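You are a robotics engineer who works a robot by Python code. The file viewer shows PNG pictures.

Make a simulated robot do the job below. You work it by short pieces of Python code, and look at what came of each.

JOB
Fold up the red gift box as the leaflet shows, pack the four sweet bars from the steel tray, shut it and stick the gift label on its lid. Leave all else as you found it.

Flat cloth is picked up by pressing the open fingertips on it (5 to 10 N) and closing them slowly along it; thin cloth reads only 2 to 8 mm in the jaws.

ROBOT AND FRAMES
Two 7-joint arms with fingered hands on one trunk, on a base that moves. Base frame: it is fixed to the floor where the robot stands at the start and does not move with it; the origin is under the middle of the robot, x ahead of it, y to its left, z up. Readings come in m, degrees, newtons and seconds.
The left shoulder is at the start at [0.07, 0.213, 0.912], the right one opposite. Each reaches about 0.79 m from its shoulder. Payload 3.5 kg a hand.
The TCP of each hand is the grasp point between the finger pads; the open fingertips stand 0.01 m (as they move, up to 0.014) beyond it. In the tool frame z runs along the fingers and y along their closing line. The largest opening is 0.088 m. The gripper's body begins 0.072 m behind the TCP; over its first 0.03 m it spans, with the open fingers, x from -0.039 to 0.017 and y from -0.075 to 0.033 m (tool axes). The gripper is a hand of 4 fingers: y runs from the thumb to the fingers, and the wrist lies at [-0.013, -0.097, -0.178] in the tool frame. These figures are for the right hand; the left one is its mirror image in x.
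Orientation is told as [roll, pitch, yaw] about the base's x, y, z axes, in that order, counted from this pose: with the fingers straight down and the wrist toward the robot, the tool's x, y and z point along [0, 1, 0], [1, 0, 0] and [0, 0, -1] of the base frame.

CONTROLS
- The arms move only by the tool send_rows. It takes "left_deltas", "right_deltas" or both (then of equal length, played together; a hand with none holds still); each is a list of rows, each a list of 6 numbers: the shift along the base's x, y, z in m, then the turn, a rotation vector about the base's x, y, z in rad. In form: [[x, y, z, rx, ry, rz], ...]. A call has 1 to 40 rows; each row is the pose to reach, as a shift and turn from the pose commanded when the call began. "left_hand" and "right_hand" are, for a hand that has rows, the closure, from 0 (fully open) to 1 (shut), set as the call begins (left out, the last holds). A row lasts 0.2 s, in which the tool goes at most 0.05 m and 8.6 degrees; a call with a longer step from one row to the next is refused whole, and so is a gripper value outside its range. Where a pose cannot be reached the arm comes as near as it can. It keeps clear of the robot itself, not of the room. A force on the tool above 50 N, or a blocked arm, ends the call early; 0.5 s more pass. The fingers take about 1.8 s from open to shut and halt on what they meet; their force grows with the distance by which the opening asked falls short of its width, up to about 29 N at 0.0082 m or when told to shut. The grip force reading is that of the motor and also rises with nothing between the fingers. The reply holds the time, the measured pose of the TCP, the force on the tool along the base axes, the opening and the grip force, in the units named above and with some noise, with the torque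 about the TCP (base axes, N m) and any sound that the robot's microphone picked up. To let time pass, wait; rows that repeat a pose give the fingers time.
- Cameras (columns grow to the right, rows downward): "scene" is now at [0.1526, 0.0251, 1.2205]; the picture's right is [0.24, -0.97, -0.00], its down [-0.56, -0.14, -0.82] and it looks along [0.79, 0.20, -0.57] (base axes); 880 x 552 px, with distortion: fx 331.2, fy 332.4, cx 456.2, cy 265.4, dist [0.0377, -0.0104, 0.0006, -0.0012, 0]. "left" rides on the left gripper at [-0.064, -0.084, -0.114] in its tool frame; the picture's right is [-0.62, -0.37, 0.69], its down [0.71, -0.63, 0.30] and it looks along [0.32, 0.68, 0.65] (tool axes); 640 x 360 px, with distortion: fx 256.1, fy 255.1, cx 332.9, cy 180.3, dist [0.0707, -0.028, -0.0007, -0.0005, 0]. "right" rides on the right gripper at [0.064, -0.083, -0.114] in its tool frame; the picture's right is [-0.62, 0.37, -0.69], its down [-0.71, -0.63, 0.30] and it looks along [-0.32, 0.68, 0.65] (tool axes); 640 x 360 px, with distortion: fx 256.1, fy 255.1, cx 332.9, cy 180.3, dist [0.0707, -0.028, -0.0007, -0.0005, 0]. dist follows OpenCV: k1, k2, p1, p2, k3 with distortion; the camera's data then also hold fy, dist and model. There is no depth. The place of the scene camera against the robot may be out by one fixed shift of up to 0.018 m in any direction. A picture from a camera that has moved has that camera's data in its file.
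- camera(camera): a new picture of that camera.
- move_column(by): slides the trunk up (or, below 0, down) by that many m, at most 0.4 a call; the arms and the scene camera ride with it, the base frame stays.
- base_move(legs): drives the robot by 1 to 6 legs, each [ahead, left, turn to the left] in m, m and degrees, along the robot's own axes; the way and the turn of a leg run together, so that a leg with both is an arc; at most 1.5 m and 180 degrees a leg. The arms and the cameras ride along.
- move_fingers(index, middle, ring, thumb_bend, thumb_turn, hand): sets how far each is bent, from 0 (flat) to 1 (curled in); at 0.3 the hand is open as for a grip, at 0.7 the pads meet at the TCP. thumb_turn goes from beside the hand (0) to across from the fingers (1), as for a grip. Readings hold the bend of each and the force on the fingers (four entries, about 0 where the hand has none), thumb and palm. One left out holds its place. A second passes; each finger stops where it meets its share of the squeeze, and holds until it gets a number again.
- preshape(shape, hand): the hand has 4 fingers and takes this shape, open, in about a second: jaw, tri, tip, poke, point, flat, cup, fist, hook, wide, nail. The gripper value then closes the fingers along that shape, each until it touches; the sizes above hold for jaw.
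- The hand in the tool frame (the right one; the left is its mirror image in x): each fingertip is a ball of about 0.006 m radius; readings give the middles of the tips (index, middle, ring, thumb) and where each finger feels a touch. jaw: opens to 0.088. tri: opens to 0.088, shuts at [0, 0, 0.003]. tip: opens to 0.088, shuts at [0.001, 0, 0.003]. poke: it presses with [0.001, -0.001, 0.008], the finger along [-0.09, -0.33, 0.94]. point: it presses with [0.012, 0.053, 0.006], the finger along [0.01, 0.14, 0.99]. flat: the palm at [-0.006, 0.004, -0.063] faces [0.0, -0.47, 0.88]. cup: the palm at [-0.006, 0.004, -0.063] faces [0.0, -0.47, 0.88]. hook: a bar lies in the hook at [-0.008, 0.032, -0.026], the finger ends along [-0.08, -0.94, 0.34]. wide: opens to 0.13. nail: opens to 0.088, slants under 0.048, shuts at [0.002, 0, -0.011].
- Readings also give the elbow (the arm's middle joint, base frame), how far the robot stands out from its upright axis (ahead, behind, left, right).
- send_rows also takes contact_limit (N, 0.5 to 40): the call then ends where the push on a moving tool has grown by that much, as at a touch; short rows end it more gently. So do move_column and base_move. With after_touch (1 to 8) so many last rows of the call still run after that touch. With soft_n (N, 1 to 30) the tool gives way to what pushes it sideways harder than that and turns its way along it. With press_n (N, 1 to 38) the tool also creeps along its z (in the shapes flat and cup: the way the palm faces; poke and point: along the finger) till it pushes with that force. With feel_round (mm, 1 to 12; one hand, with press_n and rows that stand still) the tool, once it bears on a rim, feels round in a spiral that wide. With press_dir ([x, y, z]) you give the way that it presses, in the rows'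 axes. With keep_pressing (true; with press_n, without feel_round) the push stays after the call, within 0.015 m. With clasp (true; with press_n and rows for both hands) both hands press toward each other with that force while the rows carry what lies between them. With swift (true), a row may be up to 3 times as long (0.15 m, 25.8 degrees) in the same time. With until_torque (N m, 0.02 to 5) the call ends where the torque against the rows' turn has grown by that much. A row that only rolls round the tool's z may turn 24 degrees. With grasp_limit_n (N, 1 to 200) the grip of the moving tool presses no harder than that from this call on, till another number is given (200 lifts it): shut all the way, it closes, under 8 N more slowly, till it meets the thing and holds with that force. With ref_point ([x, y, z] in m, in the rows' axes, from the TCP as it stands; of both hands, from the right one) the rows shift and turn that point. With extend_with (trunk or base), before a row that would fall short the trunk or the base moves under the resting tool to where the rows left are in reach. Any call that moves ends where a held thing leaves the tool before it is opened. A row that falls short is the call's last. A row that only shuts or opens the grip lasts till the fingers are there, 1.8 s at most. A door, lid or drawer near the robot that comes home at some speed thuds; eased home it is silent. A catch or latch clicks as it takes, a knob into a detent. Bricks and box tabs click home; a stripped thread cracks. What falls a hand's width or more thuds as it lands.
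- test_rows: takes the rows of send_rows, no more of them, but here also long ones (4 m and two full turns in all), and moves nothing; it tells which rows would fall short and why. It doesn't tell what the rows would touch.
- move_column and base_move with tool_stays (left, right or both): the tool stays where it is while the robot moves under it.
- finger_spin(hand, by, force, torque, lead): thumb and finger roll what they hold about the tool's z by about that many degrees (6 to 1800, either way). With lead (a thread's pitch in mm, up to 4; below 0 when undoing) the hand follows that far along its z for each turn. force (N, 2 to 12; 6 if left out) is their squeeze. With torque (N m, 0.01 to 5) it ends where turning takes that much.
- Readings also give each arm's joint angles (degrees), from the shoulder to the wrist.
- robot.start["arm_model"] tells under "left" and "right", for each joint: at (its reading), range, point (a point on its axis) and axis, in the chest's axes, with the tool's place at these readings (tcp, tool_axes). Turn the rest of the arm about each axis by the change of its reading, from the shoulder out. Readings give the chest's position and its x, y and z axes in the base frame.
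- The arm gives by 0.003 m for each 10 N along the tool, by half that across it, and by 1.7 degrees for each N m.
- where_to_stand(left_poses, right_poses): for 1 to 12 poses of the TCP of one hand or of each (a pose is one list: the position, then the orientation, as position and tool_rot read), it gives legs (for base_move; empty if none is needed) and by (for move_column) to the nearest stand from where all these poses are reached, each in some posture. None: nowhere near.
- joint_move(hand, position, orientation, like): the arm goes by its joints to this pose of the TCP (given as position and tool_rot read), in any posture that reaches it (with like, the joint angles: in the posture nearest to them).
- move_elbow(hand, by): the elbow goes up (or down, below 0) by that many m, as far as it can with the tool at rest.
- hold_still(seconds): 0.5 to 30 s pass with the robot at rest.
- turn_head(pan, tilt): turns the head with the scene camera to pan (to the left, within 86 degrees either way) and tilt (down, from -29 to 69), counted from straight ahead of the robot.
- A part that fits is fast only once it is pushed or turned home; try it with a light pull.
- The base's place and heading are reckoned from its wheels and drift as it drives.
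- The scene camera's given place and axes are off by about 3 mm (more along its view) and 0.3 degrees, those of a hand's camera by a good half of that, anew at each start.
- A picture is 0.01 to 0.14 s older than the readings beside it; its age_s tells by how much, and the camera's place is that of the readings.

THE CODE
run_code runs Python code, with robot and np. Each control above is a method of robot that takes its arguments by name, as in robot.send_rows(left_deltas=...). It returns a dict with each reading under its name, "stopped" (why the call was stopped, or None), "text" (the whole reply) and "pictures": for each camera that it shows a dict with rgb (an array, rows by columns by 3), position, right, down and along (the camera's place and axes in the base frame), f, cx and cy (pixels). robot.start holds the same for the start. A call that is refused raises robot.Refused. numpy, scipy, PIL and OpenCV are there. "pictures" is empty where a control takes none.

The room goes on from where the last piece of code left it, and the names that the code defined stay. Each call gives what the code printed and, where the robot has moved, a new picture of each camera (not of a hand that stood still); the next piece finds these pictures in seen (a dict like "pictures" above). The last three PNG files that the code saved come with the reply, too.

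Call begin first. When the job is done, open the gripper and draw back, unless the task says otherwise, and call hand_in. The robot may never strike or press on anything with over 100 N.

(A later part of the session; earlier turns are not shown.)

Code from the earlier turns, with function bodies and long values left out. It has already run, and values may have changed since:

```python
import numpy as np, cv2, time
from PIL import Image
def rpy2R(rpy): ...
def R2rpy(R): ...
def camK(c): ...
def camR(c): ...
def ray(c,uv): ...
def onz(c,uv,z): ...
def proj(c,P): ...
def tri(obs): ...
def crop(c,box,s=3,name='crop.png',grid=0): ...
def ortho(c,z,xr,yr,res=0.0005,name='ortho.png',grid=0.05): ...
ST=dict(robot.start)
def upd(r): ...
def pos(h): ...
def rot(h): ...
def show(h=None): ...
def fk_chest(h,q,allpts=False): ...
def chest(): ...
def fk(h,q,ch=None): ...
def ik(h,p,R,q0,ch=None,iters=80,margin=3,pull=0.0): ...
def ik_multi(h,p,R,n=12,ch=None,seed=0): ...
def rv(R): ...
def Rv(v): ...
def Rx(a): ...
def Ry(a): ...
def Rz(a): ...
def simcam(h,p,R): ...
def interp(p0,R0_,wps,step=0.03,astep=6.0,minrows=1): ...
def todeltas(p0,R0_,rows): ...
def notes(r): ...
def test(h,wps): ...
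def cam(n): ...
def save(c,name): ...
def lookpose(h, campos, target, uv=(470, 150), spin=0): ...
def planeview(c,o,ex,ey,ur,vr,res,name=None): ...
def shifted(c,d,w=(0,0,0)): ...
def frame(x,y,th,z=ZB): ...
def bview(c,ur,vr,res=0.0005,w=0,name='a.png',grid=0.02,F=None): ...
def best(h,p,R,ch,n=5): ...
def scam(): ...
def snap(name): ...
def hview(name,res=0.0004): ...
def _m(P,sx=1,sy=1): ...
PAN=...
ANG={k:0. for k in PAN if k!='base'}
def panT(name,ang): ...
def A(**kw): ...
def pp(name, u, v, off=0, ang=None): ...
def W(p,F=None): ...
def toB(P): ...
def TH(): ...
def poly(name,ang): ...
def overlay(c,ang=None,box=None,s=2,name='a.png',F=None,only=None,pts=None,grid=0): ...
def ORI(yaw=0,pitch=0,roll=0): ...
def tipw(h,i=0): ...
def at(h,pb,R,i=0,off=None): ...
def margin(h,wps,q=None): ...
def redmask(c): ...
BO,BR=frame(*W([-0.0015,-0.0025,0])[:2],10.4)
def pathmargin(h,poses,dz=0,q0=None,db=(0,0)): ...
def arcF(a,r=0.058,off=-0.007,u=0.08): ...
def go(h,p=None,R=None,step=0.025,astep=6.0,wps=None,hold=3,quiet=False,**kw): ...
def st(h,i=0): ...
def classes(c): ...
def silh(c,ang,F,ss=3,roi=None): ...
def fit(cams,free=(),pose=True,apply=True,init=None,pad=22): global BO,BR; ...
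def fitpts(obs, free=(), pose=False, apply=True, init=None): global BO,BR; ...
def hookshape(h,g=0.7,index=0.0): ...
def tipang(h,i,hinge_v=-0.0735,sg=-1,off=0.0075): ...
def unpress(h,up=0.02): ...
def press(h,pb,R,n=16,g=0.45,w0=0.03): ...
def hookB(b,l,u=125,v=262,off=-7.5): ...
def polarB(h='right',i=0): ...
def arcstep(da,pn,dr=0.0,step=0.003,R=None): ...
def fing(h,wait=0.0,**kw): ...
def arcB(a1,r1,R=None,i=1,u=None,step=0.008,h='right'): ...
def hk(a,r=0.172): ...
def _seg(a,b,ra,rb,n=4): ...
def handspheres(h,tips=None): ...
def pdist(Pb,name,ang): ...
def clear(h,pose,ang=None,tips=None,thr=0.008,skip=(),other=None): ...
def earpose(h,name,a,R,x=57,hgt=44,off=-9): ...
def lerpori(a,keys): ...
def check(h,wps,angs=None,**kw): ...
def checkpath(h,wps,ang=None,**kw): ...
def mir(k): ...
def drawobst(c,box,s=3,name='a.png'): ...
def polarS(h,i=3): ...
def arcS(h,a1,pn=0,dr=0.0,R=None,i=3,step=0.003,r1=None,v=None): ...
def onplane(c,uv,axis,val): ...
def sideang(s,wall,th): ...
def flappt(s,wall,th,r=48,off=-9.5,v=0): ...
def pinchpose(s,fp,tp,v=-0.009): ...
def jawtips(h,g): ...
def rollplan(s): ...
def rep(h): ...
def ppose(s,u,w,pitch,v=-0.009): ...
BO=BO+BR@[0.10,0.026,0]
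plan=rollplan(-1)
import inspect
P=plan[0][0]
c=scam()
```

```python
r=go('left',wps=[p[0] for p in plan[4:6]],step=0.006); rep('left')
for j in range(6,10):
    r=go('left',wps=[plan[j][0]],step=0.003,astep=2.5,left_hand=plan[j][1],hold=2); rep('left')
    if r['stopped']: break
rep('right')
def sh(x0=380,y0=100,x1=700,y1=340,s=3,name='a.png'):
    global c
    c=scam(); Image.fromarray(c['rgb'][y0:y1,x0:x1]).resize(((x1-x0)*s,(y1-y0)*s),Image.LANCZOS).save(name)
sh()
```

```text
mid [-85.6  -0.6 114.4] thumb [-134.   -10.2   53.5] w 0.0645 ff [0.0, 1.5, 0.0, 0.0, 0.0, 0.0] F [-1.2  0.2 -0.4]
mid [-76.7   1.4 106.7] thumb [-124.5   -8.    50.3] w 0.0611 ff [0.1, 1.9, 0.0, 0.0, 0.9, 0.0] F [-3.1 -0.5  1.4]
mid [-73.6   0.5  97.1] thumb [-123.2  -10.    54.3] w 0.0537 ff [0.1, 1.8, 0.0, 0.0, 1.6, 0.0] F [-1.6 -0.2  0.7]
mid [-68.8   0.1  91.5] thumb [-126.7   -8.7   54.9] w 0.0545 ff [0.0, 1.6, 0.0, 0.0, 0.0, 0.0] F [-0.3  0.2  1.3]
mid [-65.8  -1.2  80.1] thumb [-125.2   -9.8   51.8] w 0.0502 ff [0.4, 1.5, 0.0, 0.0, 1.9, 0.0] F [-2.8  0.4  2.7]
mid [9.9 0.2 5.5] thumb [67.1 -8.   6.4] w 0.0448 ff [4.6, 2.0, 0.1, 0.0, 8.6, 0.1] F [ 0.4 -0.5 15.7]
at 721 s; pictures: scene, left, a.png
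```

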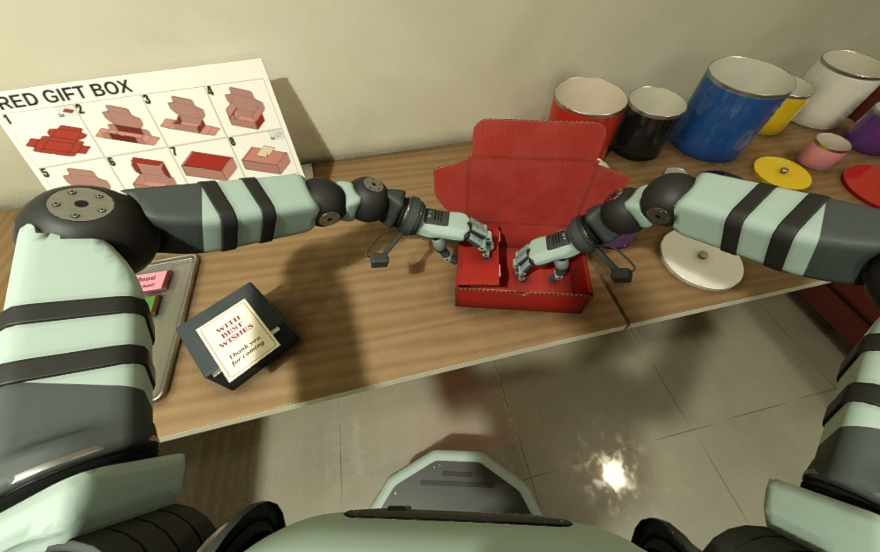

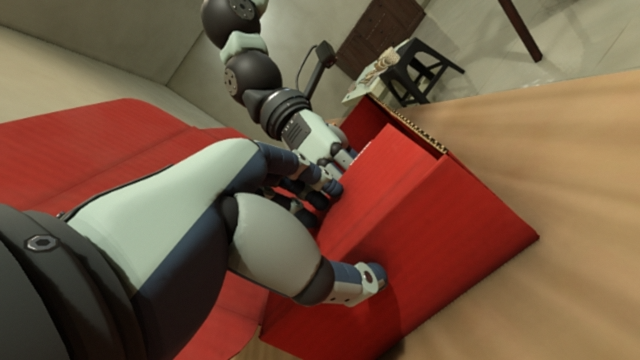

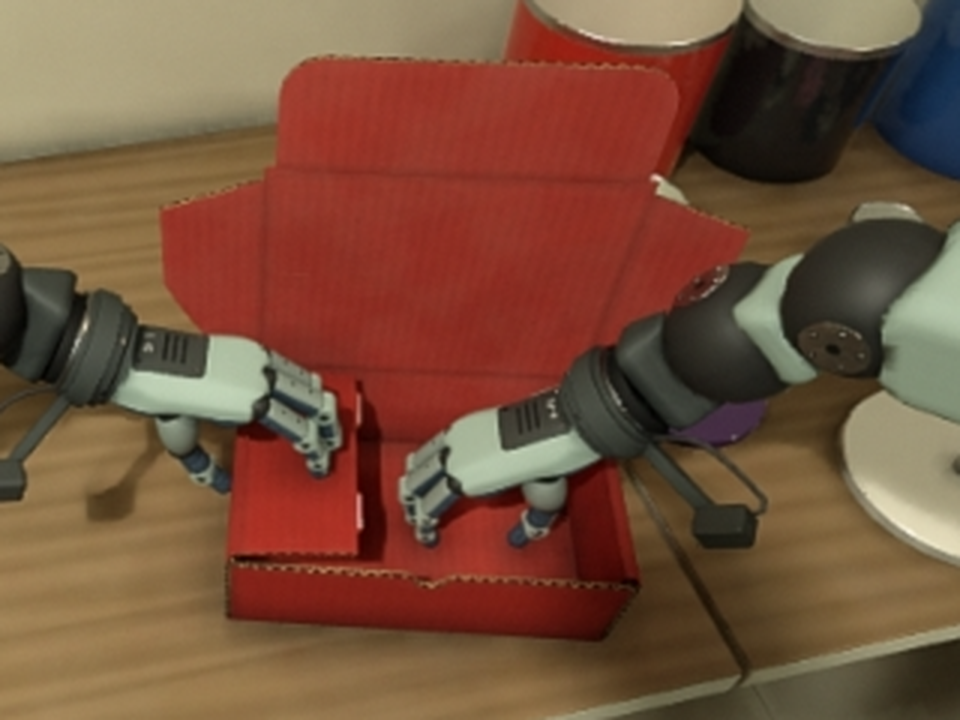

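```python
for j in range(10,15):
    r=go('left',wps=[plan[j][0]],step=0.003,astep=2.5,left_hand=plan[j][1],hold=2); rep('left')
    if r['stopped']: break
rep('right'); sh()
```

```text
mid [-66.7   0.3  68. ] thumb [-124.9   -9.1   50.1] w 0.0481 ff [0.4, 1.4, 0.0, 0.1, 1.9, 0.0] F [-2.  -0.3  3. ]
mid [-65.9   0.2  60.2] thumb [-124.6   -8.5   48.5] w 0.045 ff [0.7, 0.6, 0.1, 0.0, 1.6, 0.1] F [-2.3  0.4  2.7]
mid [-72.1  -0.7  51. ] thumb [-124.1   -9.7   44.9] w 0.0381 ff [0.8, 0.9, 0.2, 0.0, 4.4, 0.0] F [-3.6  0.4  3.8]
mid [-78.5   0.8  45.9] thumb [-124.7   -8.9   44.4] w 0.0328 ff [1.1, 0.1, 1.2, 0.1, 3.1, 0.0] F [-3.1 -0.9  4.5]
mid [-84.3  -1.4  37. ] thumb [-123.9   -8.6   37.6] w 0.0257 ff [0.6, 0.0, 0.9, 0.1, 2.4, 0.0] F [-1.  -0.1  3.9]
mid [11.6  0.9  5.7] thumb [68.9 -7.5  6.8] w 0.045 ff [4.4, 2.3, 0.0, 0.0, 8.7, 0.1] F [ 0.6  0.  15.1]
at 728 s; pictures: scene, left, a.png
```

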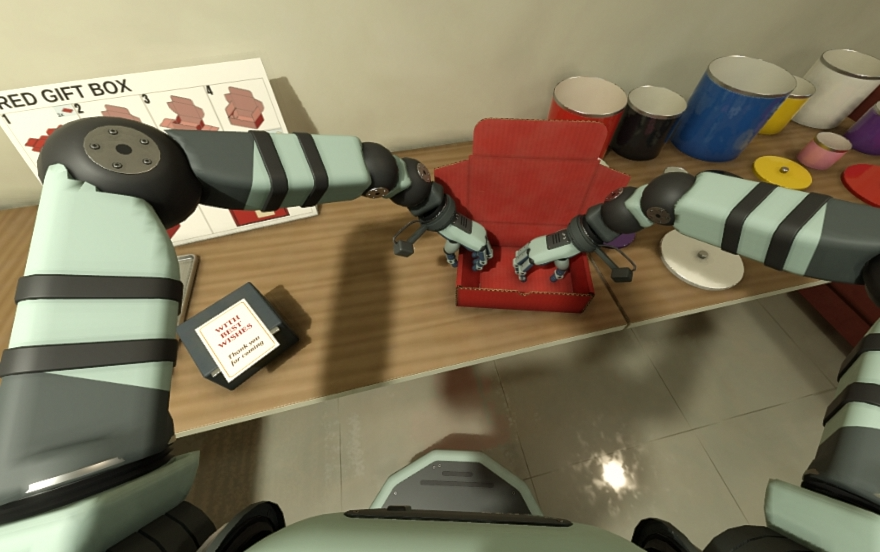

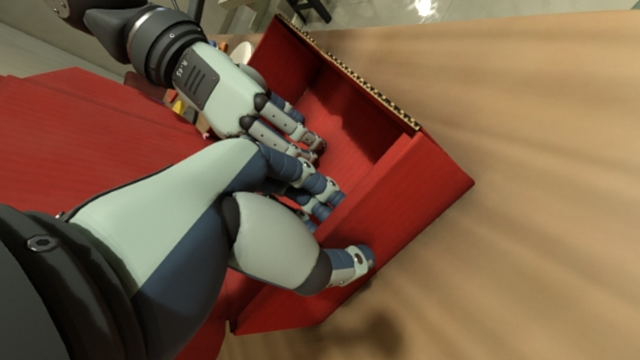

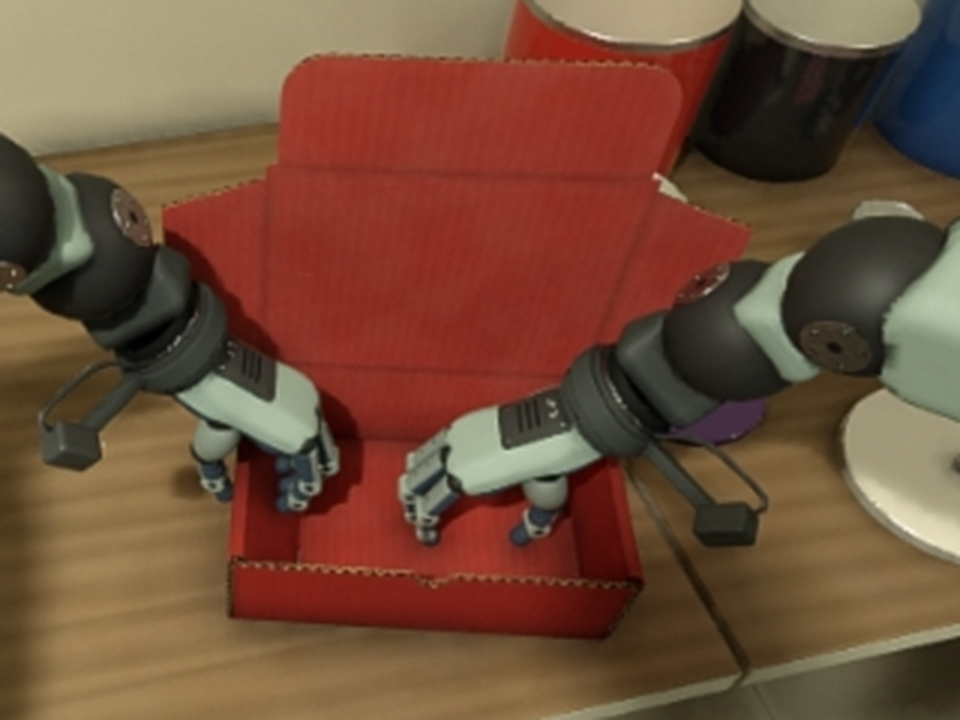

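```python
du=0.0015
def pp2(u,w,pitch): return ppose(-1,u-du,w,pitch)
r=go('left',wps=[pp2(0.103,0.033,5)],step=0.003,astep=2.5,left_hand=0.62,hold=3); rep('left')
r=go('left',wps=[pp2(0.102,0.024,3)],step=0.003,astep=2.5,hold=3); rep('left')
for g,u,w in ((0.70,.1055,.024),(0.76,.1075,.0245),(0.82,.109,.0255)):
    r=go('left',wps=[pp2(u,w,3)],step=0.002,astep=2.5,left_hand=g,hold=4); rep('left')
    if 'click' in r['text']: print('CLICK')
rep('right'); sh()
```

```text
mid [-77.1  -0.7  28.5] thumb [-123.3   -8.7   34. ] w 0.0336 ff [0.6, 0.4, 0.6, 0.0, 0.1, 0.0] F [ 1.2  0.1 -0.2]
mid [-79.3   1.7  20.2] thumb [-125.6   -6.6   24.2] w 0.0333 ff [0.1, 0.1, 1.5, 0.0, 0.0, 0.0] F [1.4 0.4 1.2]
mid [-85.   -1.8  18.4] thumb [-122.4  -10.2   21. ] w 0.0261 ff [1.2, 0.5, 0.6, 0.0, 0.7, 0.0] F [2.2 1.2 1.2]
mid [-88.3   0.7  19.7] thumb [-122.4   -9.4   22.7] w 0.0227 ff [3.0, 1.5, 0.8, 0.0, 3.4, 0.1] F [ 2.2 -1.6  0. ]
mid [-92.6   0.6  20.7] thumb [-121.7   -8.3   22.3] w 0.0196 ff [2.7, 1.2, 0.9, 0.0, 4.8, 0.0] F [-0.2 -0.3 -4.5]
mid [11.5  1.4  6.7] thumb [68.8 -7.   7.8] w 0.0449 ff [4.3, 2.2, 0.1, 0.1, 8.9, 0.0] F [-0.3 -0.1 15.3]
at 736 s; pictures: scene, left, a.png
```

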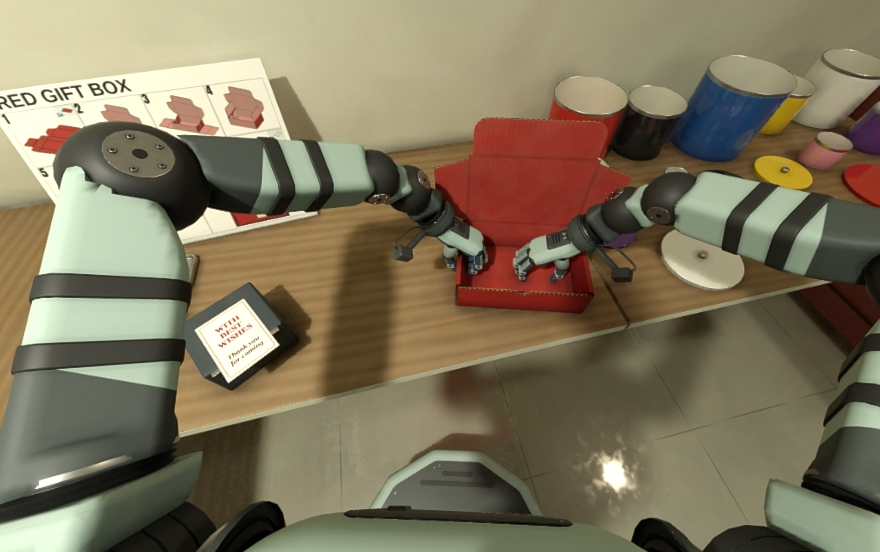

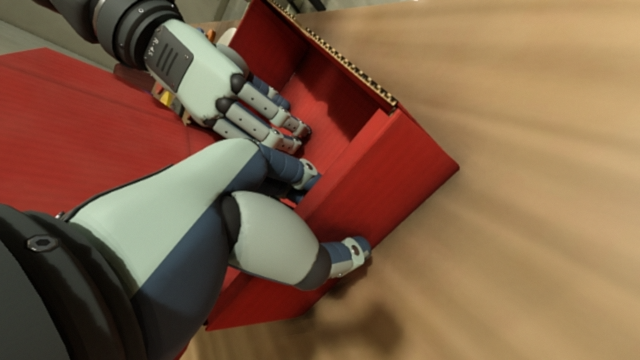

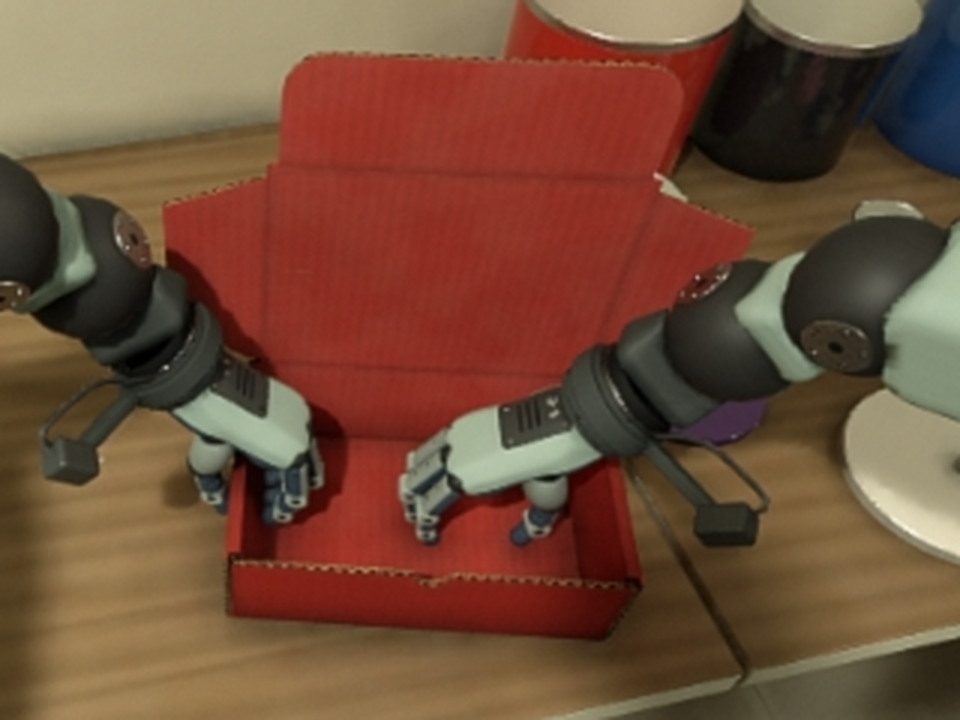

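```python
for g,u,w in ((0.86,.1105,.0255),(0.90,.1115,.0255)):
    r=go('left',wps=[pp2(u,w,3)],step=0.002,astep=2.5,left_hand=g,hold=5); rep('left')
    if 'click' in r['text']: print('CLICK'); break
rep('right'); sh()
```

```text
left ['heard: click, click', 'stopped in row 7 (left hand): the held thing left the tool; the commanded pose is now the measured one']
mid [-97.9   1.   25.9] thumb [-124.1   -7.4   27.5] w 0.0123 ff [0.1, 0.0, 0.0, 0.0, 0.2, 0.0] F [-0.4  0.6 -0.2]
CLICK
mid [11.3  1.4  6.6] thumb [70.7 -7.   8.1] w 0.0451 ff [4.8, 2.3, 0.0, 0.0, 8.9, 0.0] F [ 0.4 -1.7 15.5]
at 738 s; pictures: scene, left, a.png
```

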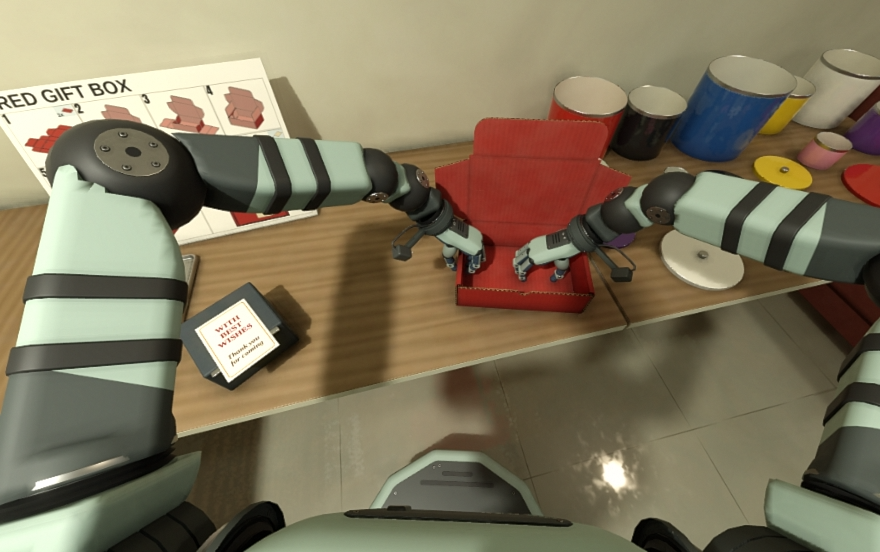

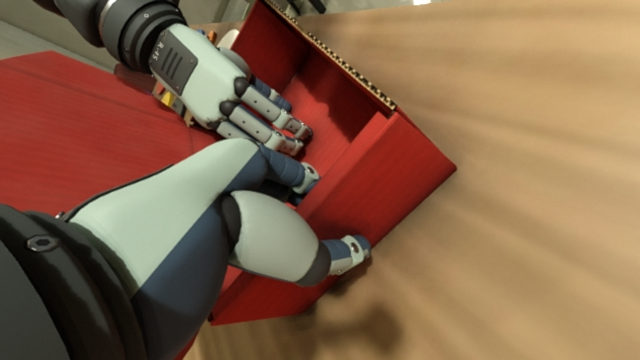

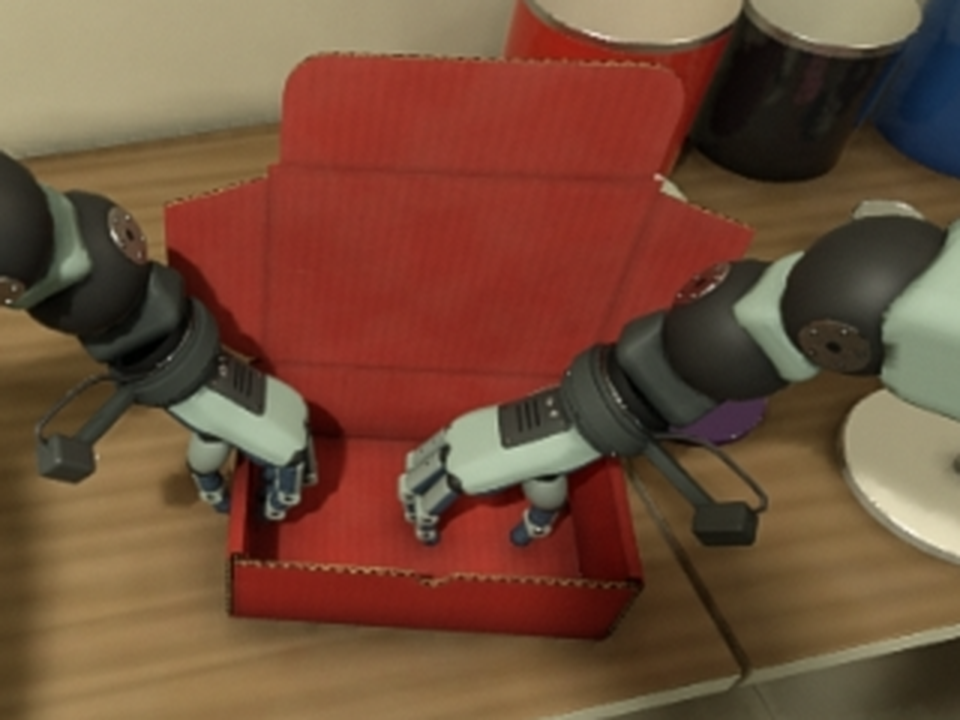

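```python
ANG.update(SL=90,RL=90,IL=90,FL=90,BL=90)
r=go('left',left_hand=0.66,hold=5); rep('left')
r=go('left',pos('left')+[0,0,0.09],step=0.01); rep('left')
unpress('right',0.02); go('right',pos('right')+[0,0,0.09],step=0.02)
go('left',pos('left')+BR@[-0.06,0,0.03]); 
sh()
cl=cam('left'); cr=cam('right')
```

```text
mid [-89.7   1.3  24.8] thumb [-131.8   -8.    28.3] w 0.0293 ff [0.0, 0.0, 0.0, 0.1, 0.0, 0.1] F [-0.3 -0.6 -0.2]
mid [-88.8   0.7 115.5] thumb [-131.9   -8.9  118.6] w 0.0293 ff [0.0, 0.1, 0.0, 0.0, 0.1, 0.0] F [-0.2 -0.5 -1. ]
at 748 s; pictures: scene, right, left, a.png
```

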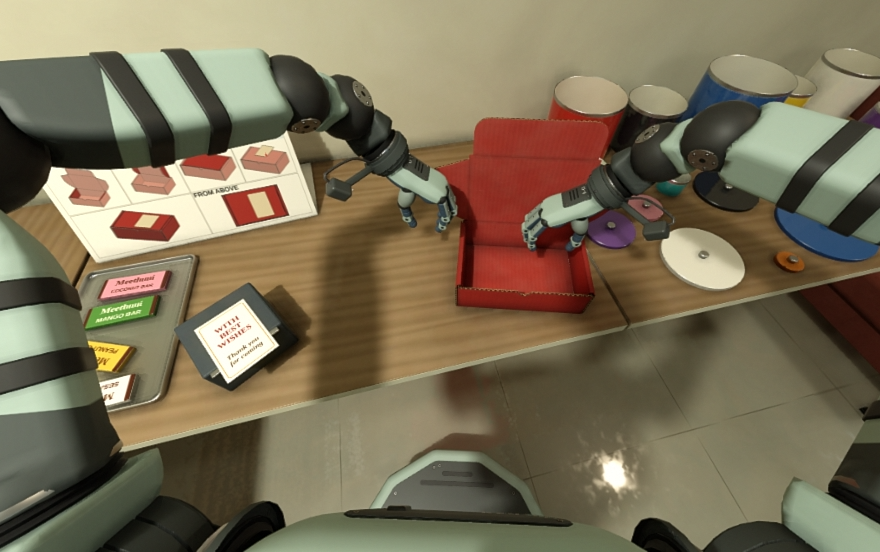

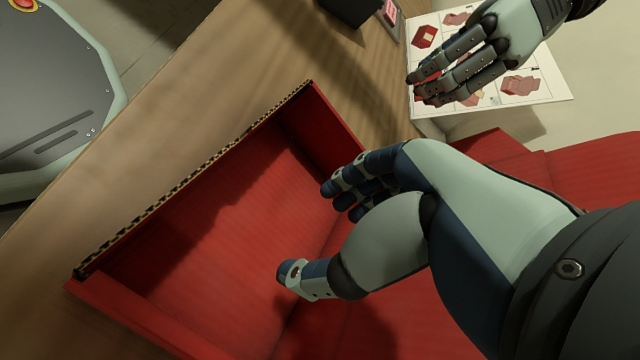

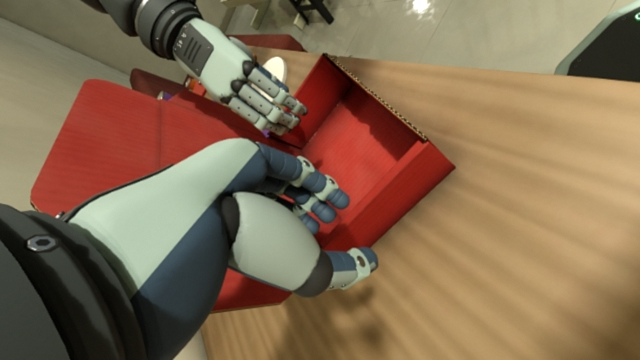

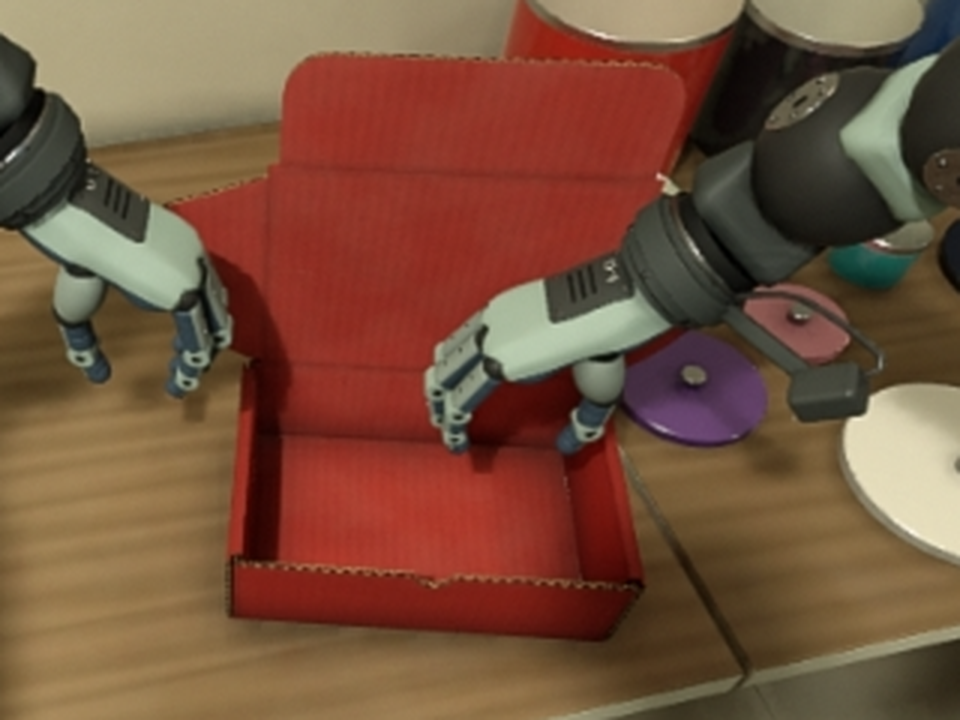

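```python
for k in ('lid','WR','WL','T','IR','B'): print(k,PAN[k])
print(ANG)
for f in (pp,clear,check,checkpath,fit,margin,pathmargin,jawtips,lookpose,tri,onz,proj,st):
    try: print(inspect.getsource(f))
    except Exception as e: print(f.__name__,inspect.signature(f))
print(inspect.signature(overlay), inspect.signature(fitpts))
c=scam(); overlay(c,ANG,(400,100,680,330),4,'a.png')
```

```text
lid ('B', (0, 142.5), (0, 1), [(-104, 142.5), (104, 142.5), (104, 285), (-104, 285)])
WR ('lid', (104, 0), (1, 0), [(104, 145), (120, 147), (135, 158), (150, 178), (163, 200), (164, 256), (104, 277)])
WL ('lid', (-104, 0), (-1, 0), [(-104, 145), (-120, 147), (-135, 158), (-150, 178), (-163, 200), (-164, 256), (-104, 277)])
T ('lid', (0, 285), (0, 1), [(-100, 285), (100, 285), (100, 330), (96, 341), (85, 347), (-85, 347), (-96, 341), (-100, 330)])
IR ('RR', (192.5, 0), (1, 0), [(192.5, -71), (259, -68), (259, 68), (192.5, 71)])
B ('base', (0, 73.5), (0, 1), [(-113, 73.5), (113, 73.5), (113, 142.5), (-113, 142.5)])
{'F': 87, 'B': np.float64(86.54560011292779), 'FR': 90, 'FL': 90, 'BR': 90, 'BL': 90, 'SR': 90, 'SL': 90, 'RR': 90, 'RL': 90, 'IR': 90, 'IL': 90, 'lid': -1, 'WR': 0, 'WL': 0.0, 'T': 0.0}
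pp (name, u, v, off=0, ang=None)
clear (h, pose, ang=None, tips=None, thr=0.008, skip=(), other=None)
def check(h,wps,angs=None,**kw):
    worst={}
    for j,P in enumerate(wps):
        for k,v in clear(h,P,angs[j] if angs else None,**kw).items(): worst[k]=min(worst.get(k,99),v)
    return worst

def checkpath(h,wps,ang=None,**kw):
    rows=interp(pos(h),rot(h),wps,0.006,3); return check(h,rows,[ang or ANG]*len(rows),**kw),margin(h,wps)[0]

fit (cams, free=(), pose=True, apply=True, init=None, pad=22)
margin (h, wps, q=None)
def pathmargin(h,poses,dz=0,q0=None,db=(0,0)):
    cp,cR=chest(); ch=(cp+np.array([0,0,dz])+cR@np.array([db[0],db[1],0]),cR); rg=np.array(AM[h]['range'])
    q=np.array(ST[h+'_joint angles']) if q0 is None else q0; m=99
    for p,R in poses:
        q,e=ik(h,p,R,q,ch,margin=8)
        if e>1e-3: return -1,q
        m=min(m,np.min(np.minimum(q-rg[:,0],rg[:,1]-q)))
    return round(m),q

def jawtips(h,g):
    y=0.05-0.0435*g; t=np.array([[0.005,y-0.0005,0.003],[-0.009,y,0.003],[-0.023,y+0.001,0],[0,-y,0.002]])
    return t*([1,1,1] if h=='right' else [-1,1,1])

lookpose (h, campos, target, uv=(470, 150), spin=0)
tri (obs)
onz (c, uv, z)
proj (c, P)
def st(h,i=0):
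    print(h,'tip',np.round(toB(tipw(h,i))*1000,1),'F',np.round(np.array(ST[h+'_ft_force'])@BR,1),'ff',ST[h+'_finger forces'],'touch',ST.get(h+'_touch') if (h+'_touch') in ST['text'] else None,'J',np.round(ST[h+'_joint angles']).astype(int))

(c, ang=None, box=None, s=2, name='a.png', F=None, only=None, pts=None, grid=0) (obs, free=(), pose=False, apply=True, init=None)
at 748 s; pictures: a.png
```

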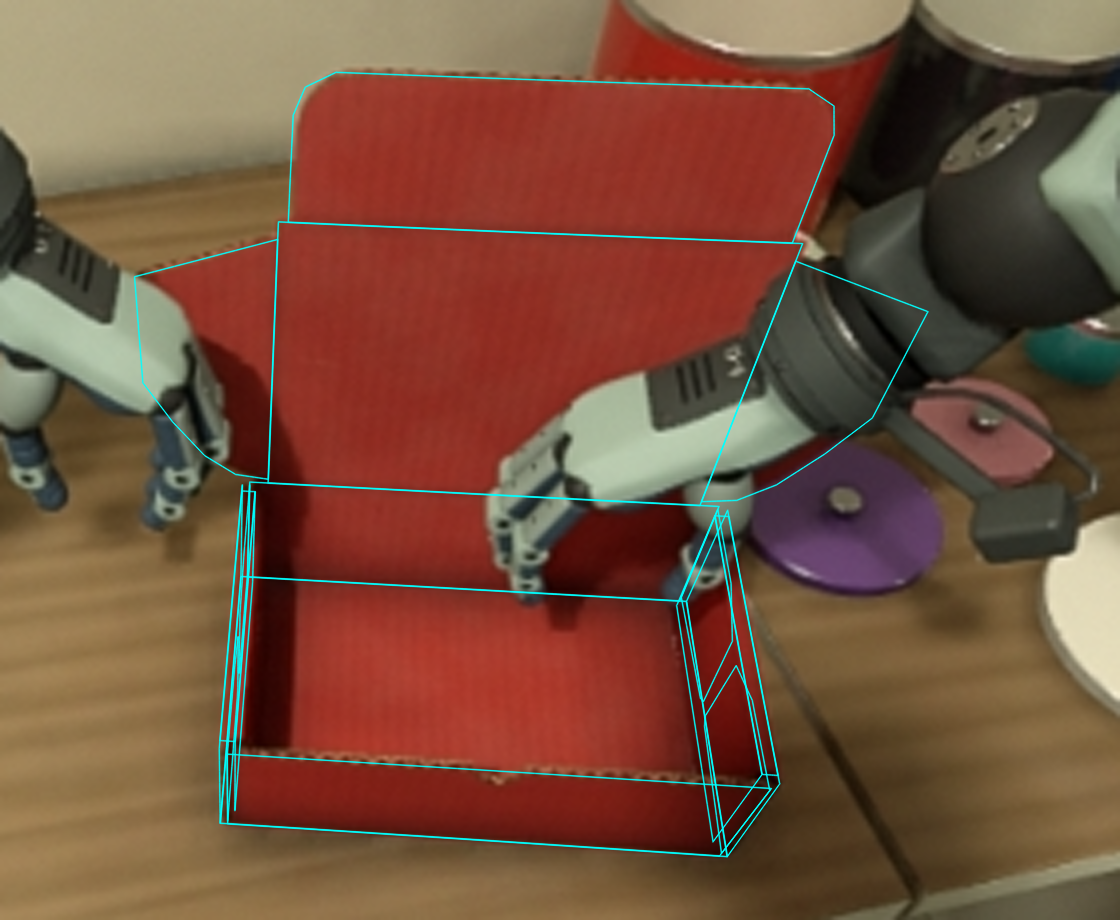

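```python
fit([c],free=('B','lid','F'));print(BO,TH(),ANG['B'],ANG['lid'],ANG['F'])
P1=ppose(1,0.112,0.12,3); P2=ppose(1,0.112,0.026,3)
print(checkpath('right',[P1,P2],tips=jawtips('right',0.6)))
go('right',wps=[P1],right_hand=0.6); go('right',wps=[P2],step=0.012); rep('right')
r=go('right',right_hand=0.8,hold=5); rep('right')
r=go('right',right_hand=1.0,hold=8,grasp_limit_n=14); rep('right')
sh()
```

```text
fit: shift(box mm) [2.5 1. ] turn -0.96 {'B': np.float64(90.4), 'lid': np.float64(-9.5), 'F': np.float64(87.0)} cost 236.3
[ 0.7486 -0.0978  0.763 ] 7.6966629865696925 90.36901702544561 -9.546073933005014 87.0
({}, [41, 38, 41, 44, 47])
mid [87.7  0.1 23.5] thumb [134.9 -10.2  24.9] w 0.036 ff [0.0, 0.1, 0.1, 0.0, 0.1, 0.0] F [ 0.1 -0.   1. ]
mid [96.6 -0.  22.5] thumb [127.8  -9.5  26. ] w 0.0185 ff [0.0, 0.0, 0.0, 0.1, 0.0, 0.0] F [ 0.5 -0.2 -0.7]
mid [103.1   0.8  24.7] thumb [120.5  -9.5  25.1] w 0.0065 ff [7.4, 2.1, 2.0, 0.1, 11.3, 0.1] F [-0.1 -0.5  0.3]
at 756 s; pictures: scene, right, a.png
```

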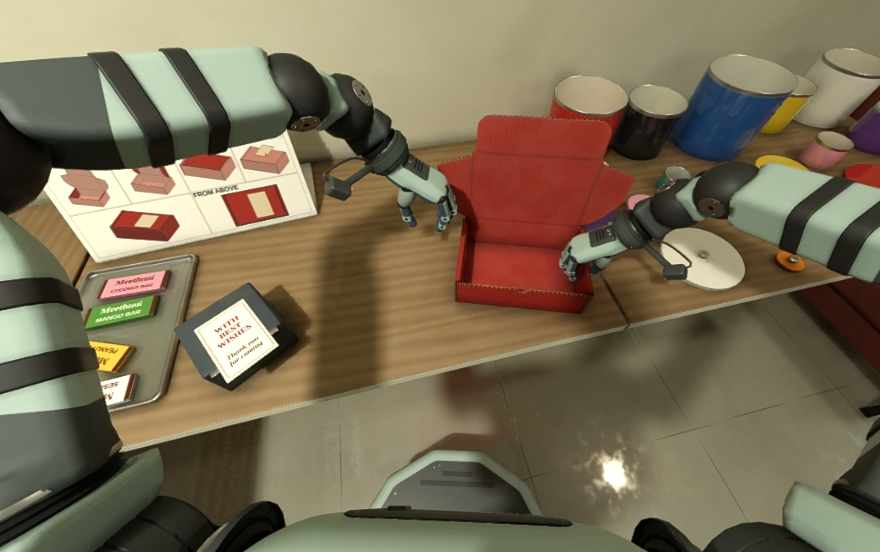

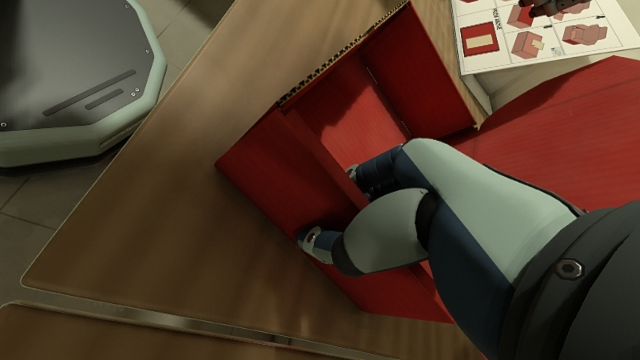

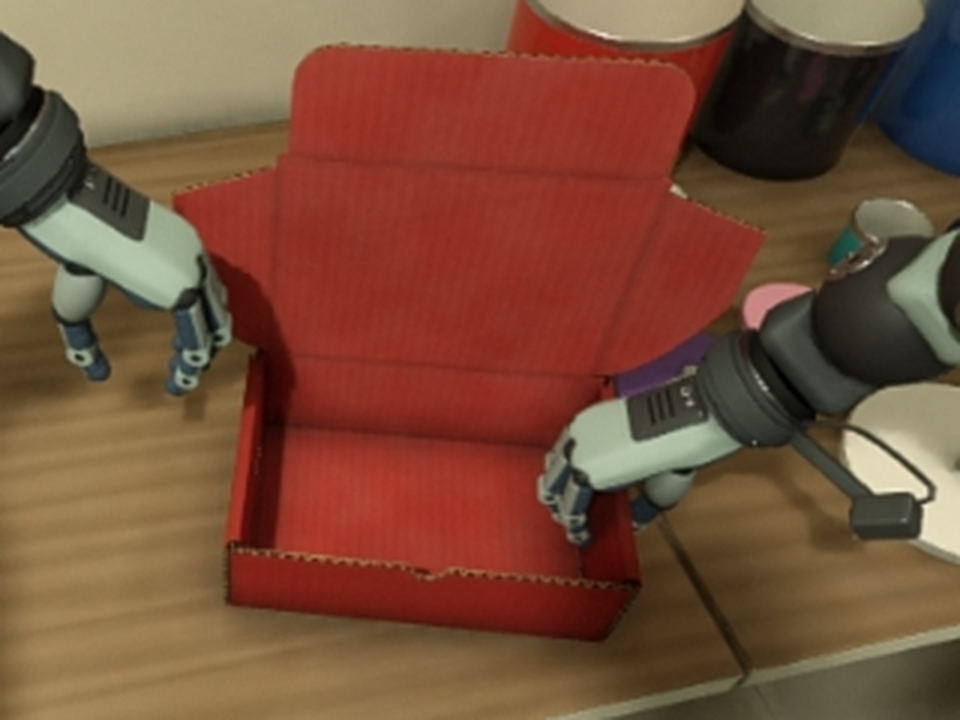

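```python
c=scam(); fit([c],free=('lid',)); print(BO,TH(),ANG['lid'])
go('left',np.array([0.60,0.30,1.0]))
tgt=np.array([0.705,-0.005,0.763]); dth=np.radians(10-TH()); Rz_=np.array([[np.cos(dth),-np.sin(dth),0],[np.sin(dth),np.cos(dth),0],[0,0,1]])
p1=tgt+Rz_@(pos('right')-BO); R1=Rz_@rot('right')
print(margin('right',[(p1,R1)])[0])
go('right',p1,R1,step=0.008); rep('right')
BO,BR=frame(tgt[0],tgt[1],10)
r=go('right',right_hand=0.6,hold=7,grasp_limit_n=200); rep('right')
go('right',pos('right')+[0,0,0.10],step=0.012)
c=scam(); fit([c],free=('lid',)); print(BO,TH(),ANG['lid'])
overlay(c,ANG,(320,100,620,330),3,'a.png')
```

```text
fit: shift(box mm) [0.7 3.8] turn -1.94 {'lid': np.float64(-9.8)} cost 169.9
[ 0.7525 -0.0979  0.763 ] 5.756654056508931 -9.795459863169382
[46, 46, 44]
mid [  5.4 -30.9  24.5] thumb [ 23.3 -39.4  26.4] w 0.0079 ff [8.6, 2.1, 1.6, 0.1, 12.2, 0.1] F [-0.4  0.3  0.1]
mid [87.7 -2.3 22.9] thumb [134.6  -9.1  27. ] w 0.0354 ff [0.0, 0.0, 0.1, 0.1, 0.1, 0.0] F [0.2 0.3 0.3]
fit: shift(box mm) [ 2.9 11. ] turn -5.39 {'lid': np.float64(-5.4)} cost 322.6
[ 0.7163 -0.0059  0.763 ] 4.607158532673536 -5.370639705595004
at 769 s; pictures: scene, right, left, a.png
```

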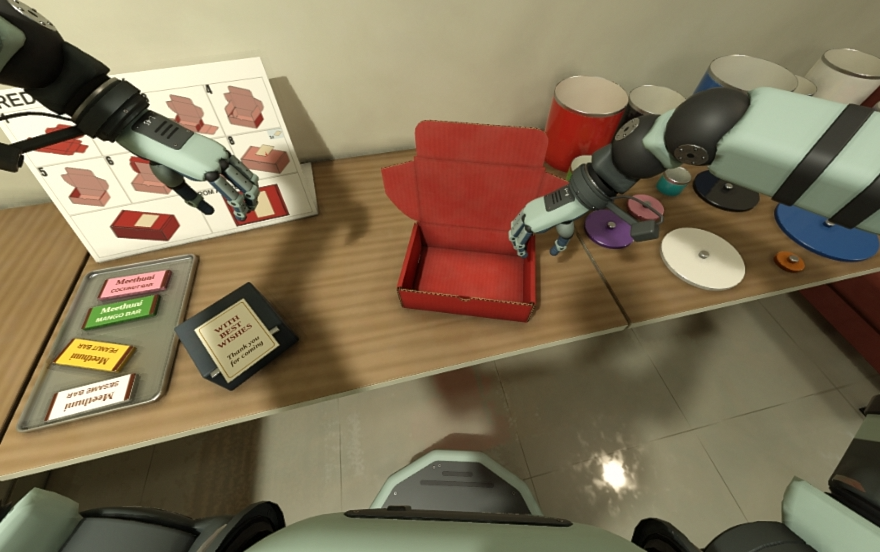

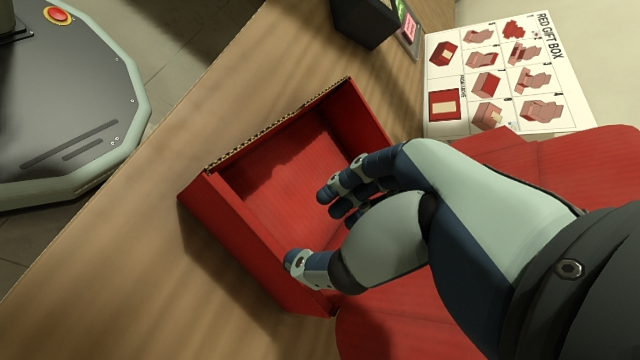

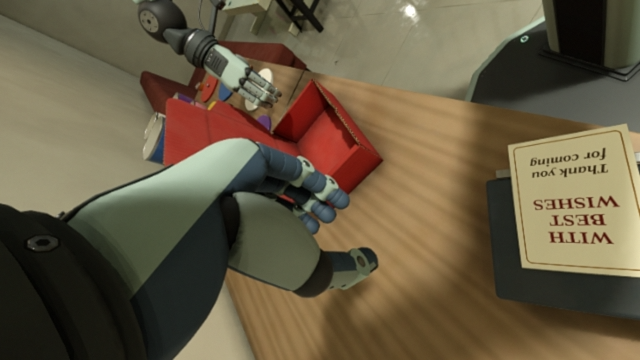

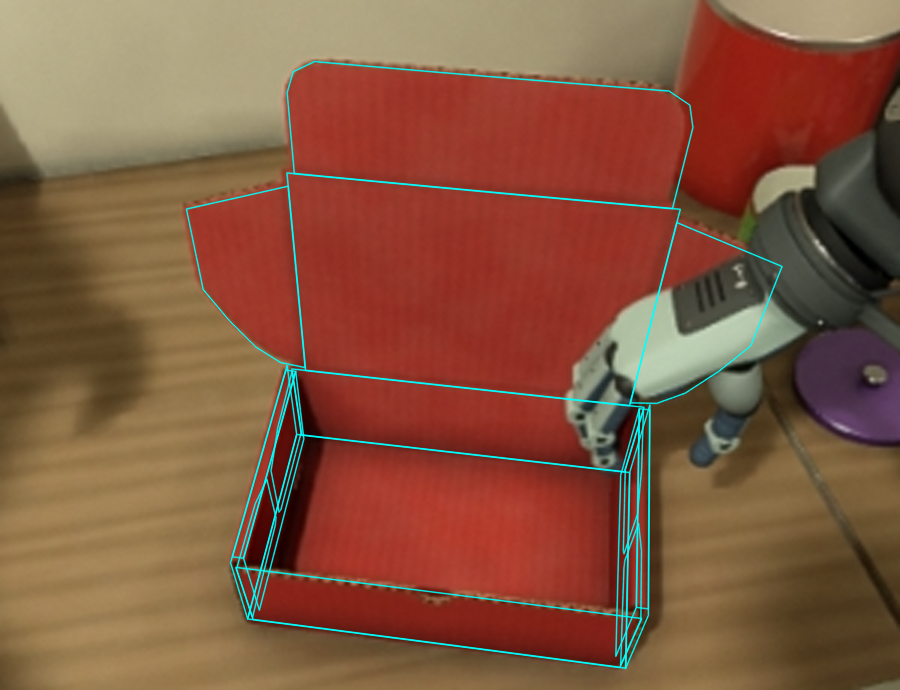

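```python
go('right',W([0.22,-0.10,0.17]))
go('left',np.array([0.62,0.17,0.98]))
upd(robot.turn_head(pan=48,tilt=48)); cT=scam()
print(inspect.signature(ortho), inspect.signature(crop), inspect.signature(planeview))
Image.fromarray(cT['rgb'][130:430,230:630]).resize((1200,900),Image.LANCZOS).save('a.png')
```

```text
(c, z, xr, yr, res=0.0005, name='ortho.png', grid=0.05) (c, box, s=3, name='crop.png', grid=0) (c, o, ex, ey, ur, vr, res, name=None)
at 774 s; pictures: scene, right, left, a.png
```

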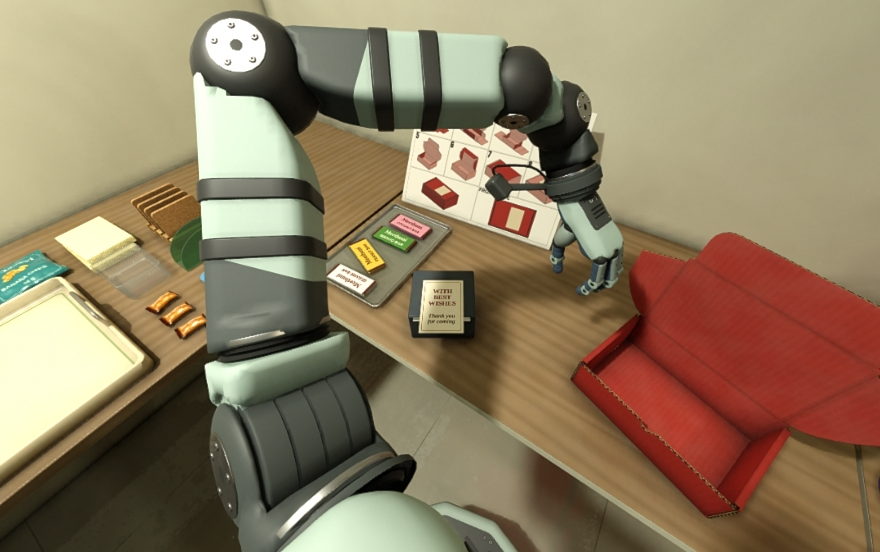

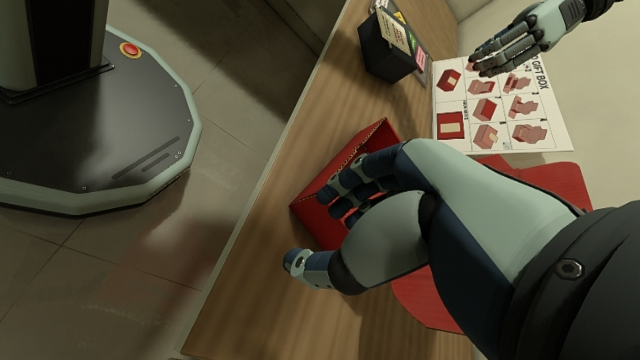

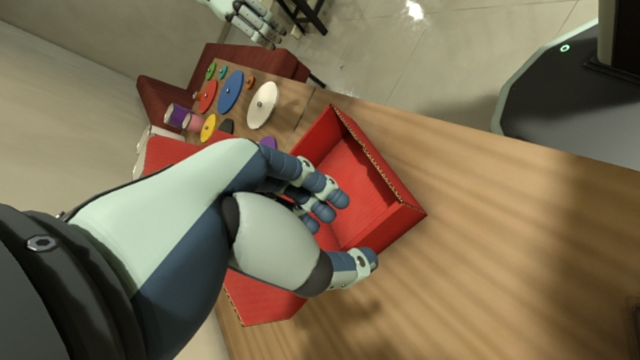

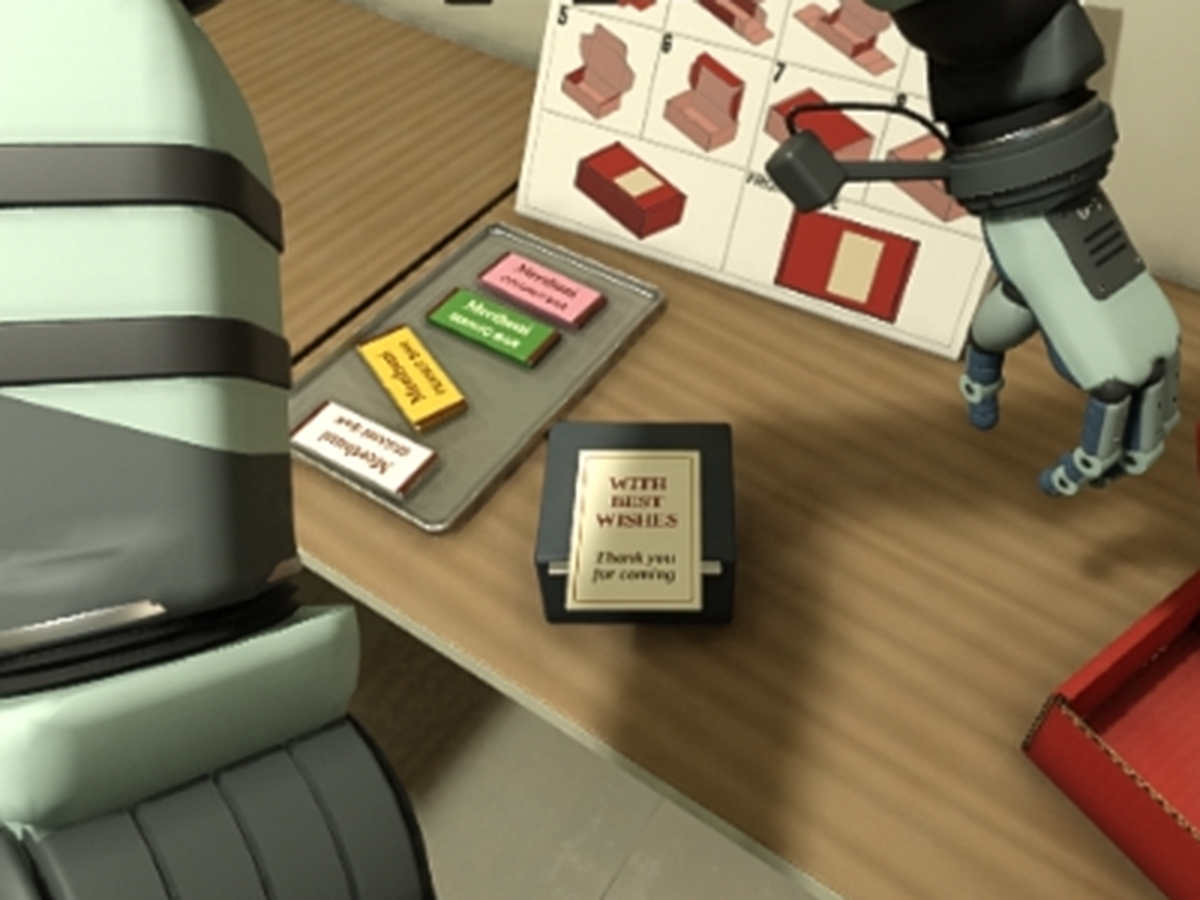

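```python
print(R2rpy(rot('left')), ST['left_joint angles'], ST['left_elbow'] if 'left_elbow' in ST else None)
wps=[(np.array([0.60,0.28,0.96]),rpy2R([0,0,-30])),(np.array([0.53,0.50,0.92]),rpy2R([0,0,20]))]
print(margin('left',wps))
ortho(cT,0.774,(0.30,0.68),(0.42,0.75),0.0004,'b.png')
```

```text
[ -0.1   3.1 -81.3] [152.8, 42.7, 37.8, 105.4, 32.7, -56.4, -101.1] [0.35, 0.3468, 1.2196]
([15, 12, 9, 5, 3, 3, 3, 3, -1, -1, -1, -1], array([167.,  87.,  39.,  92.,  81.,   3., -79.]))
at 774 s; pictures: b.png
```

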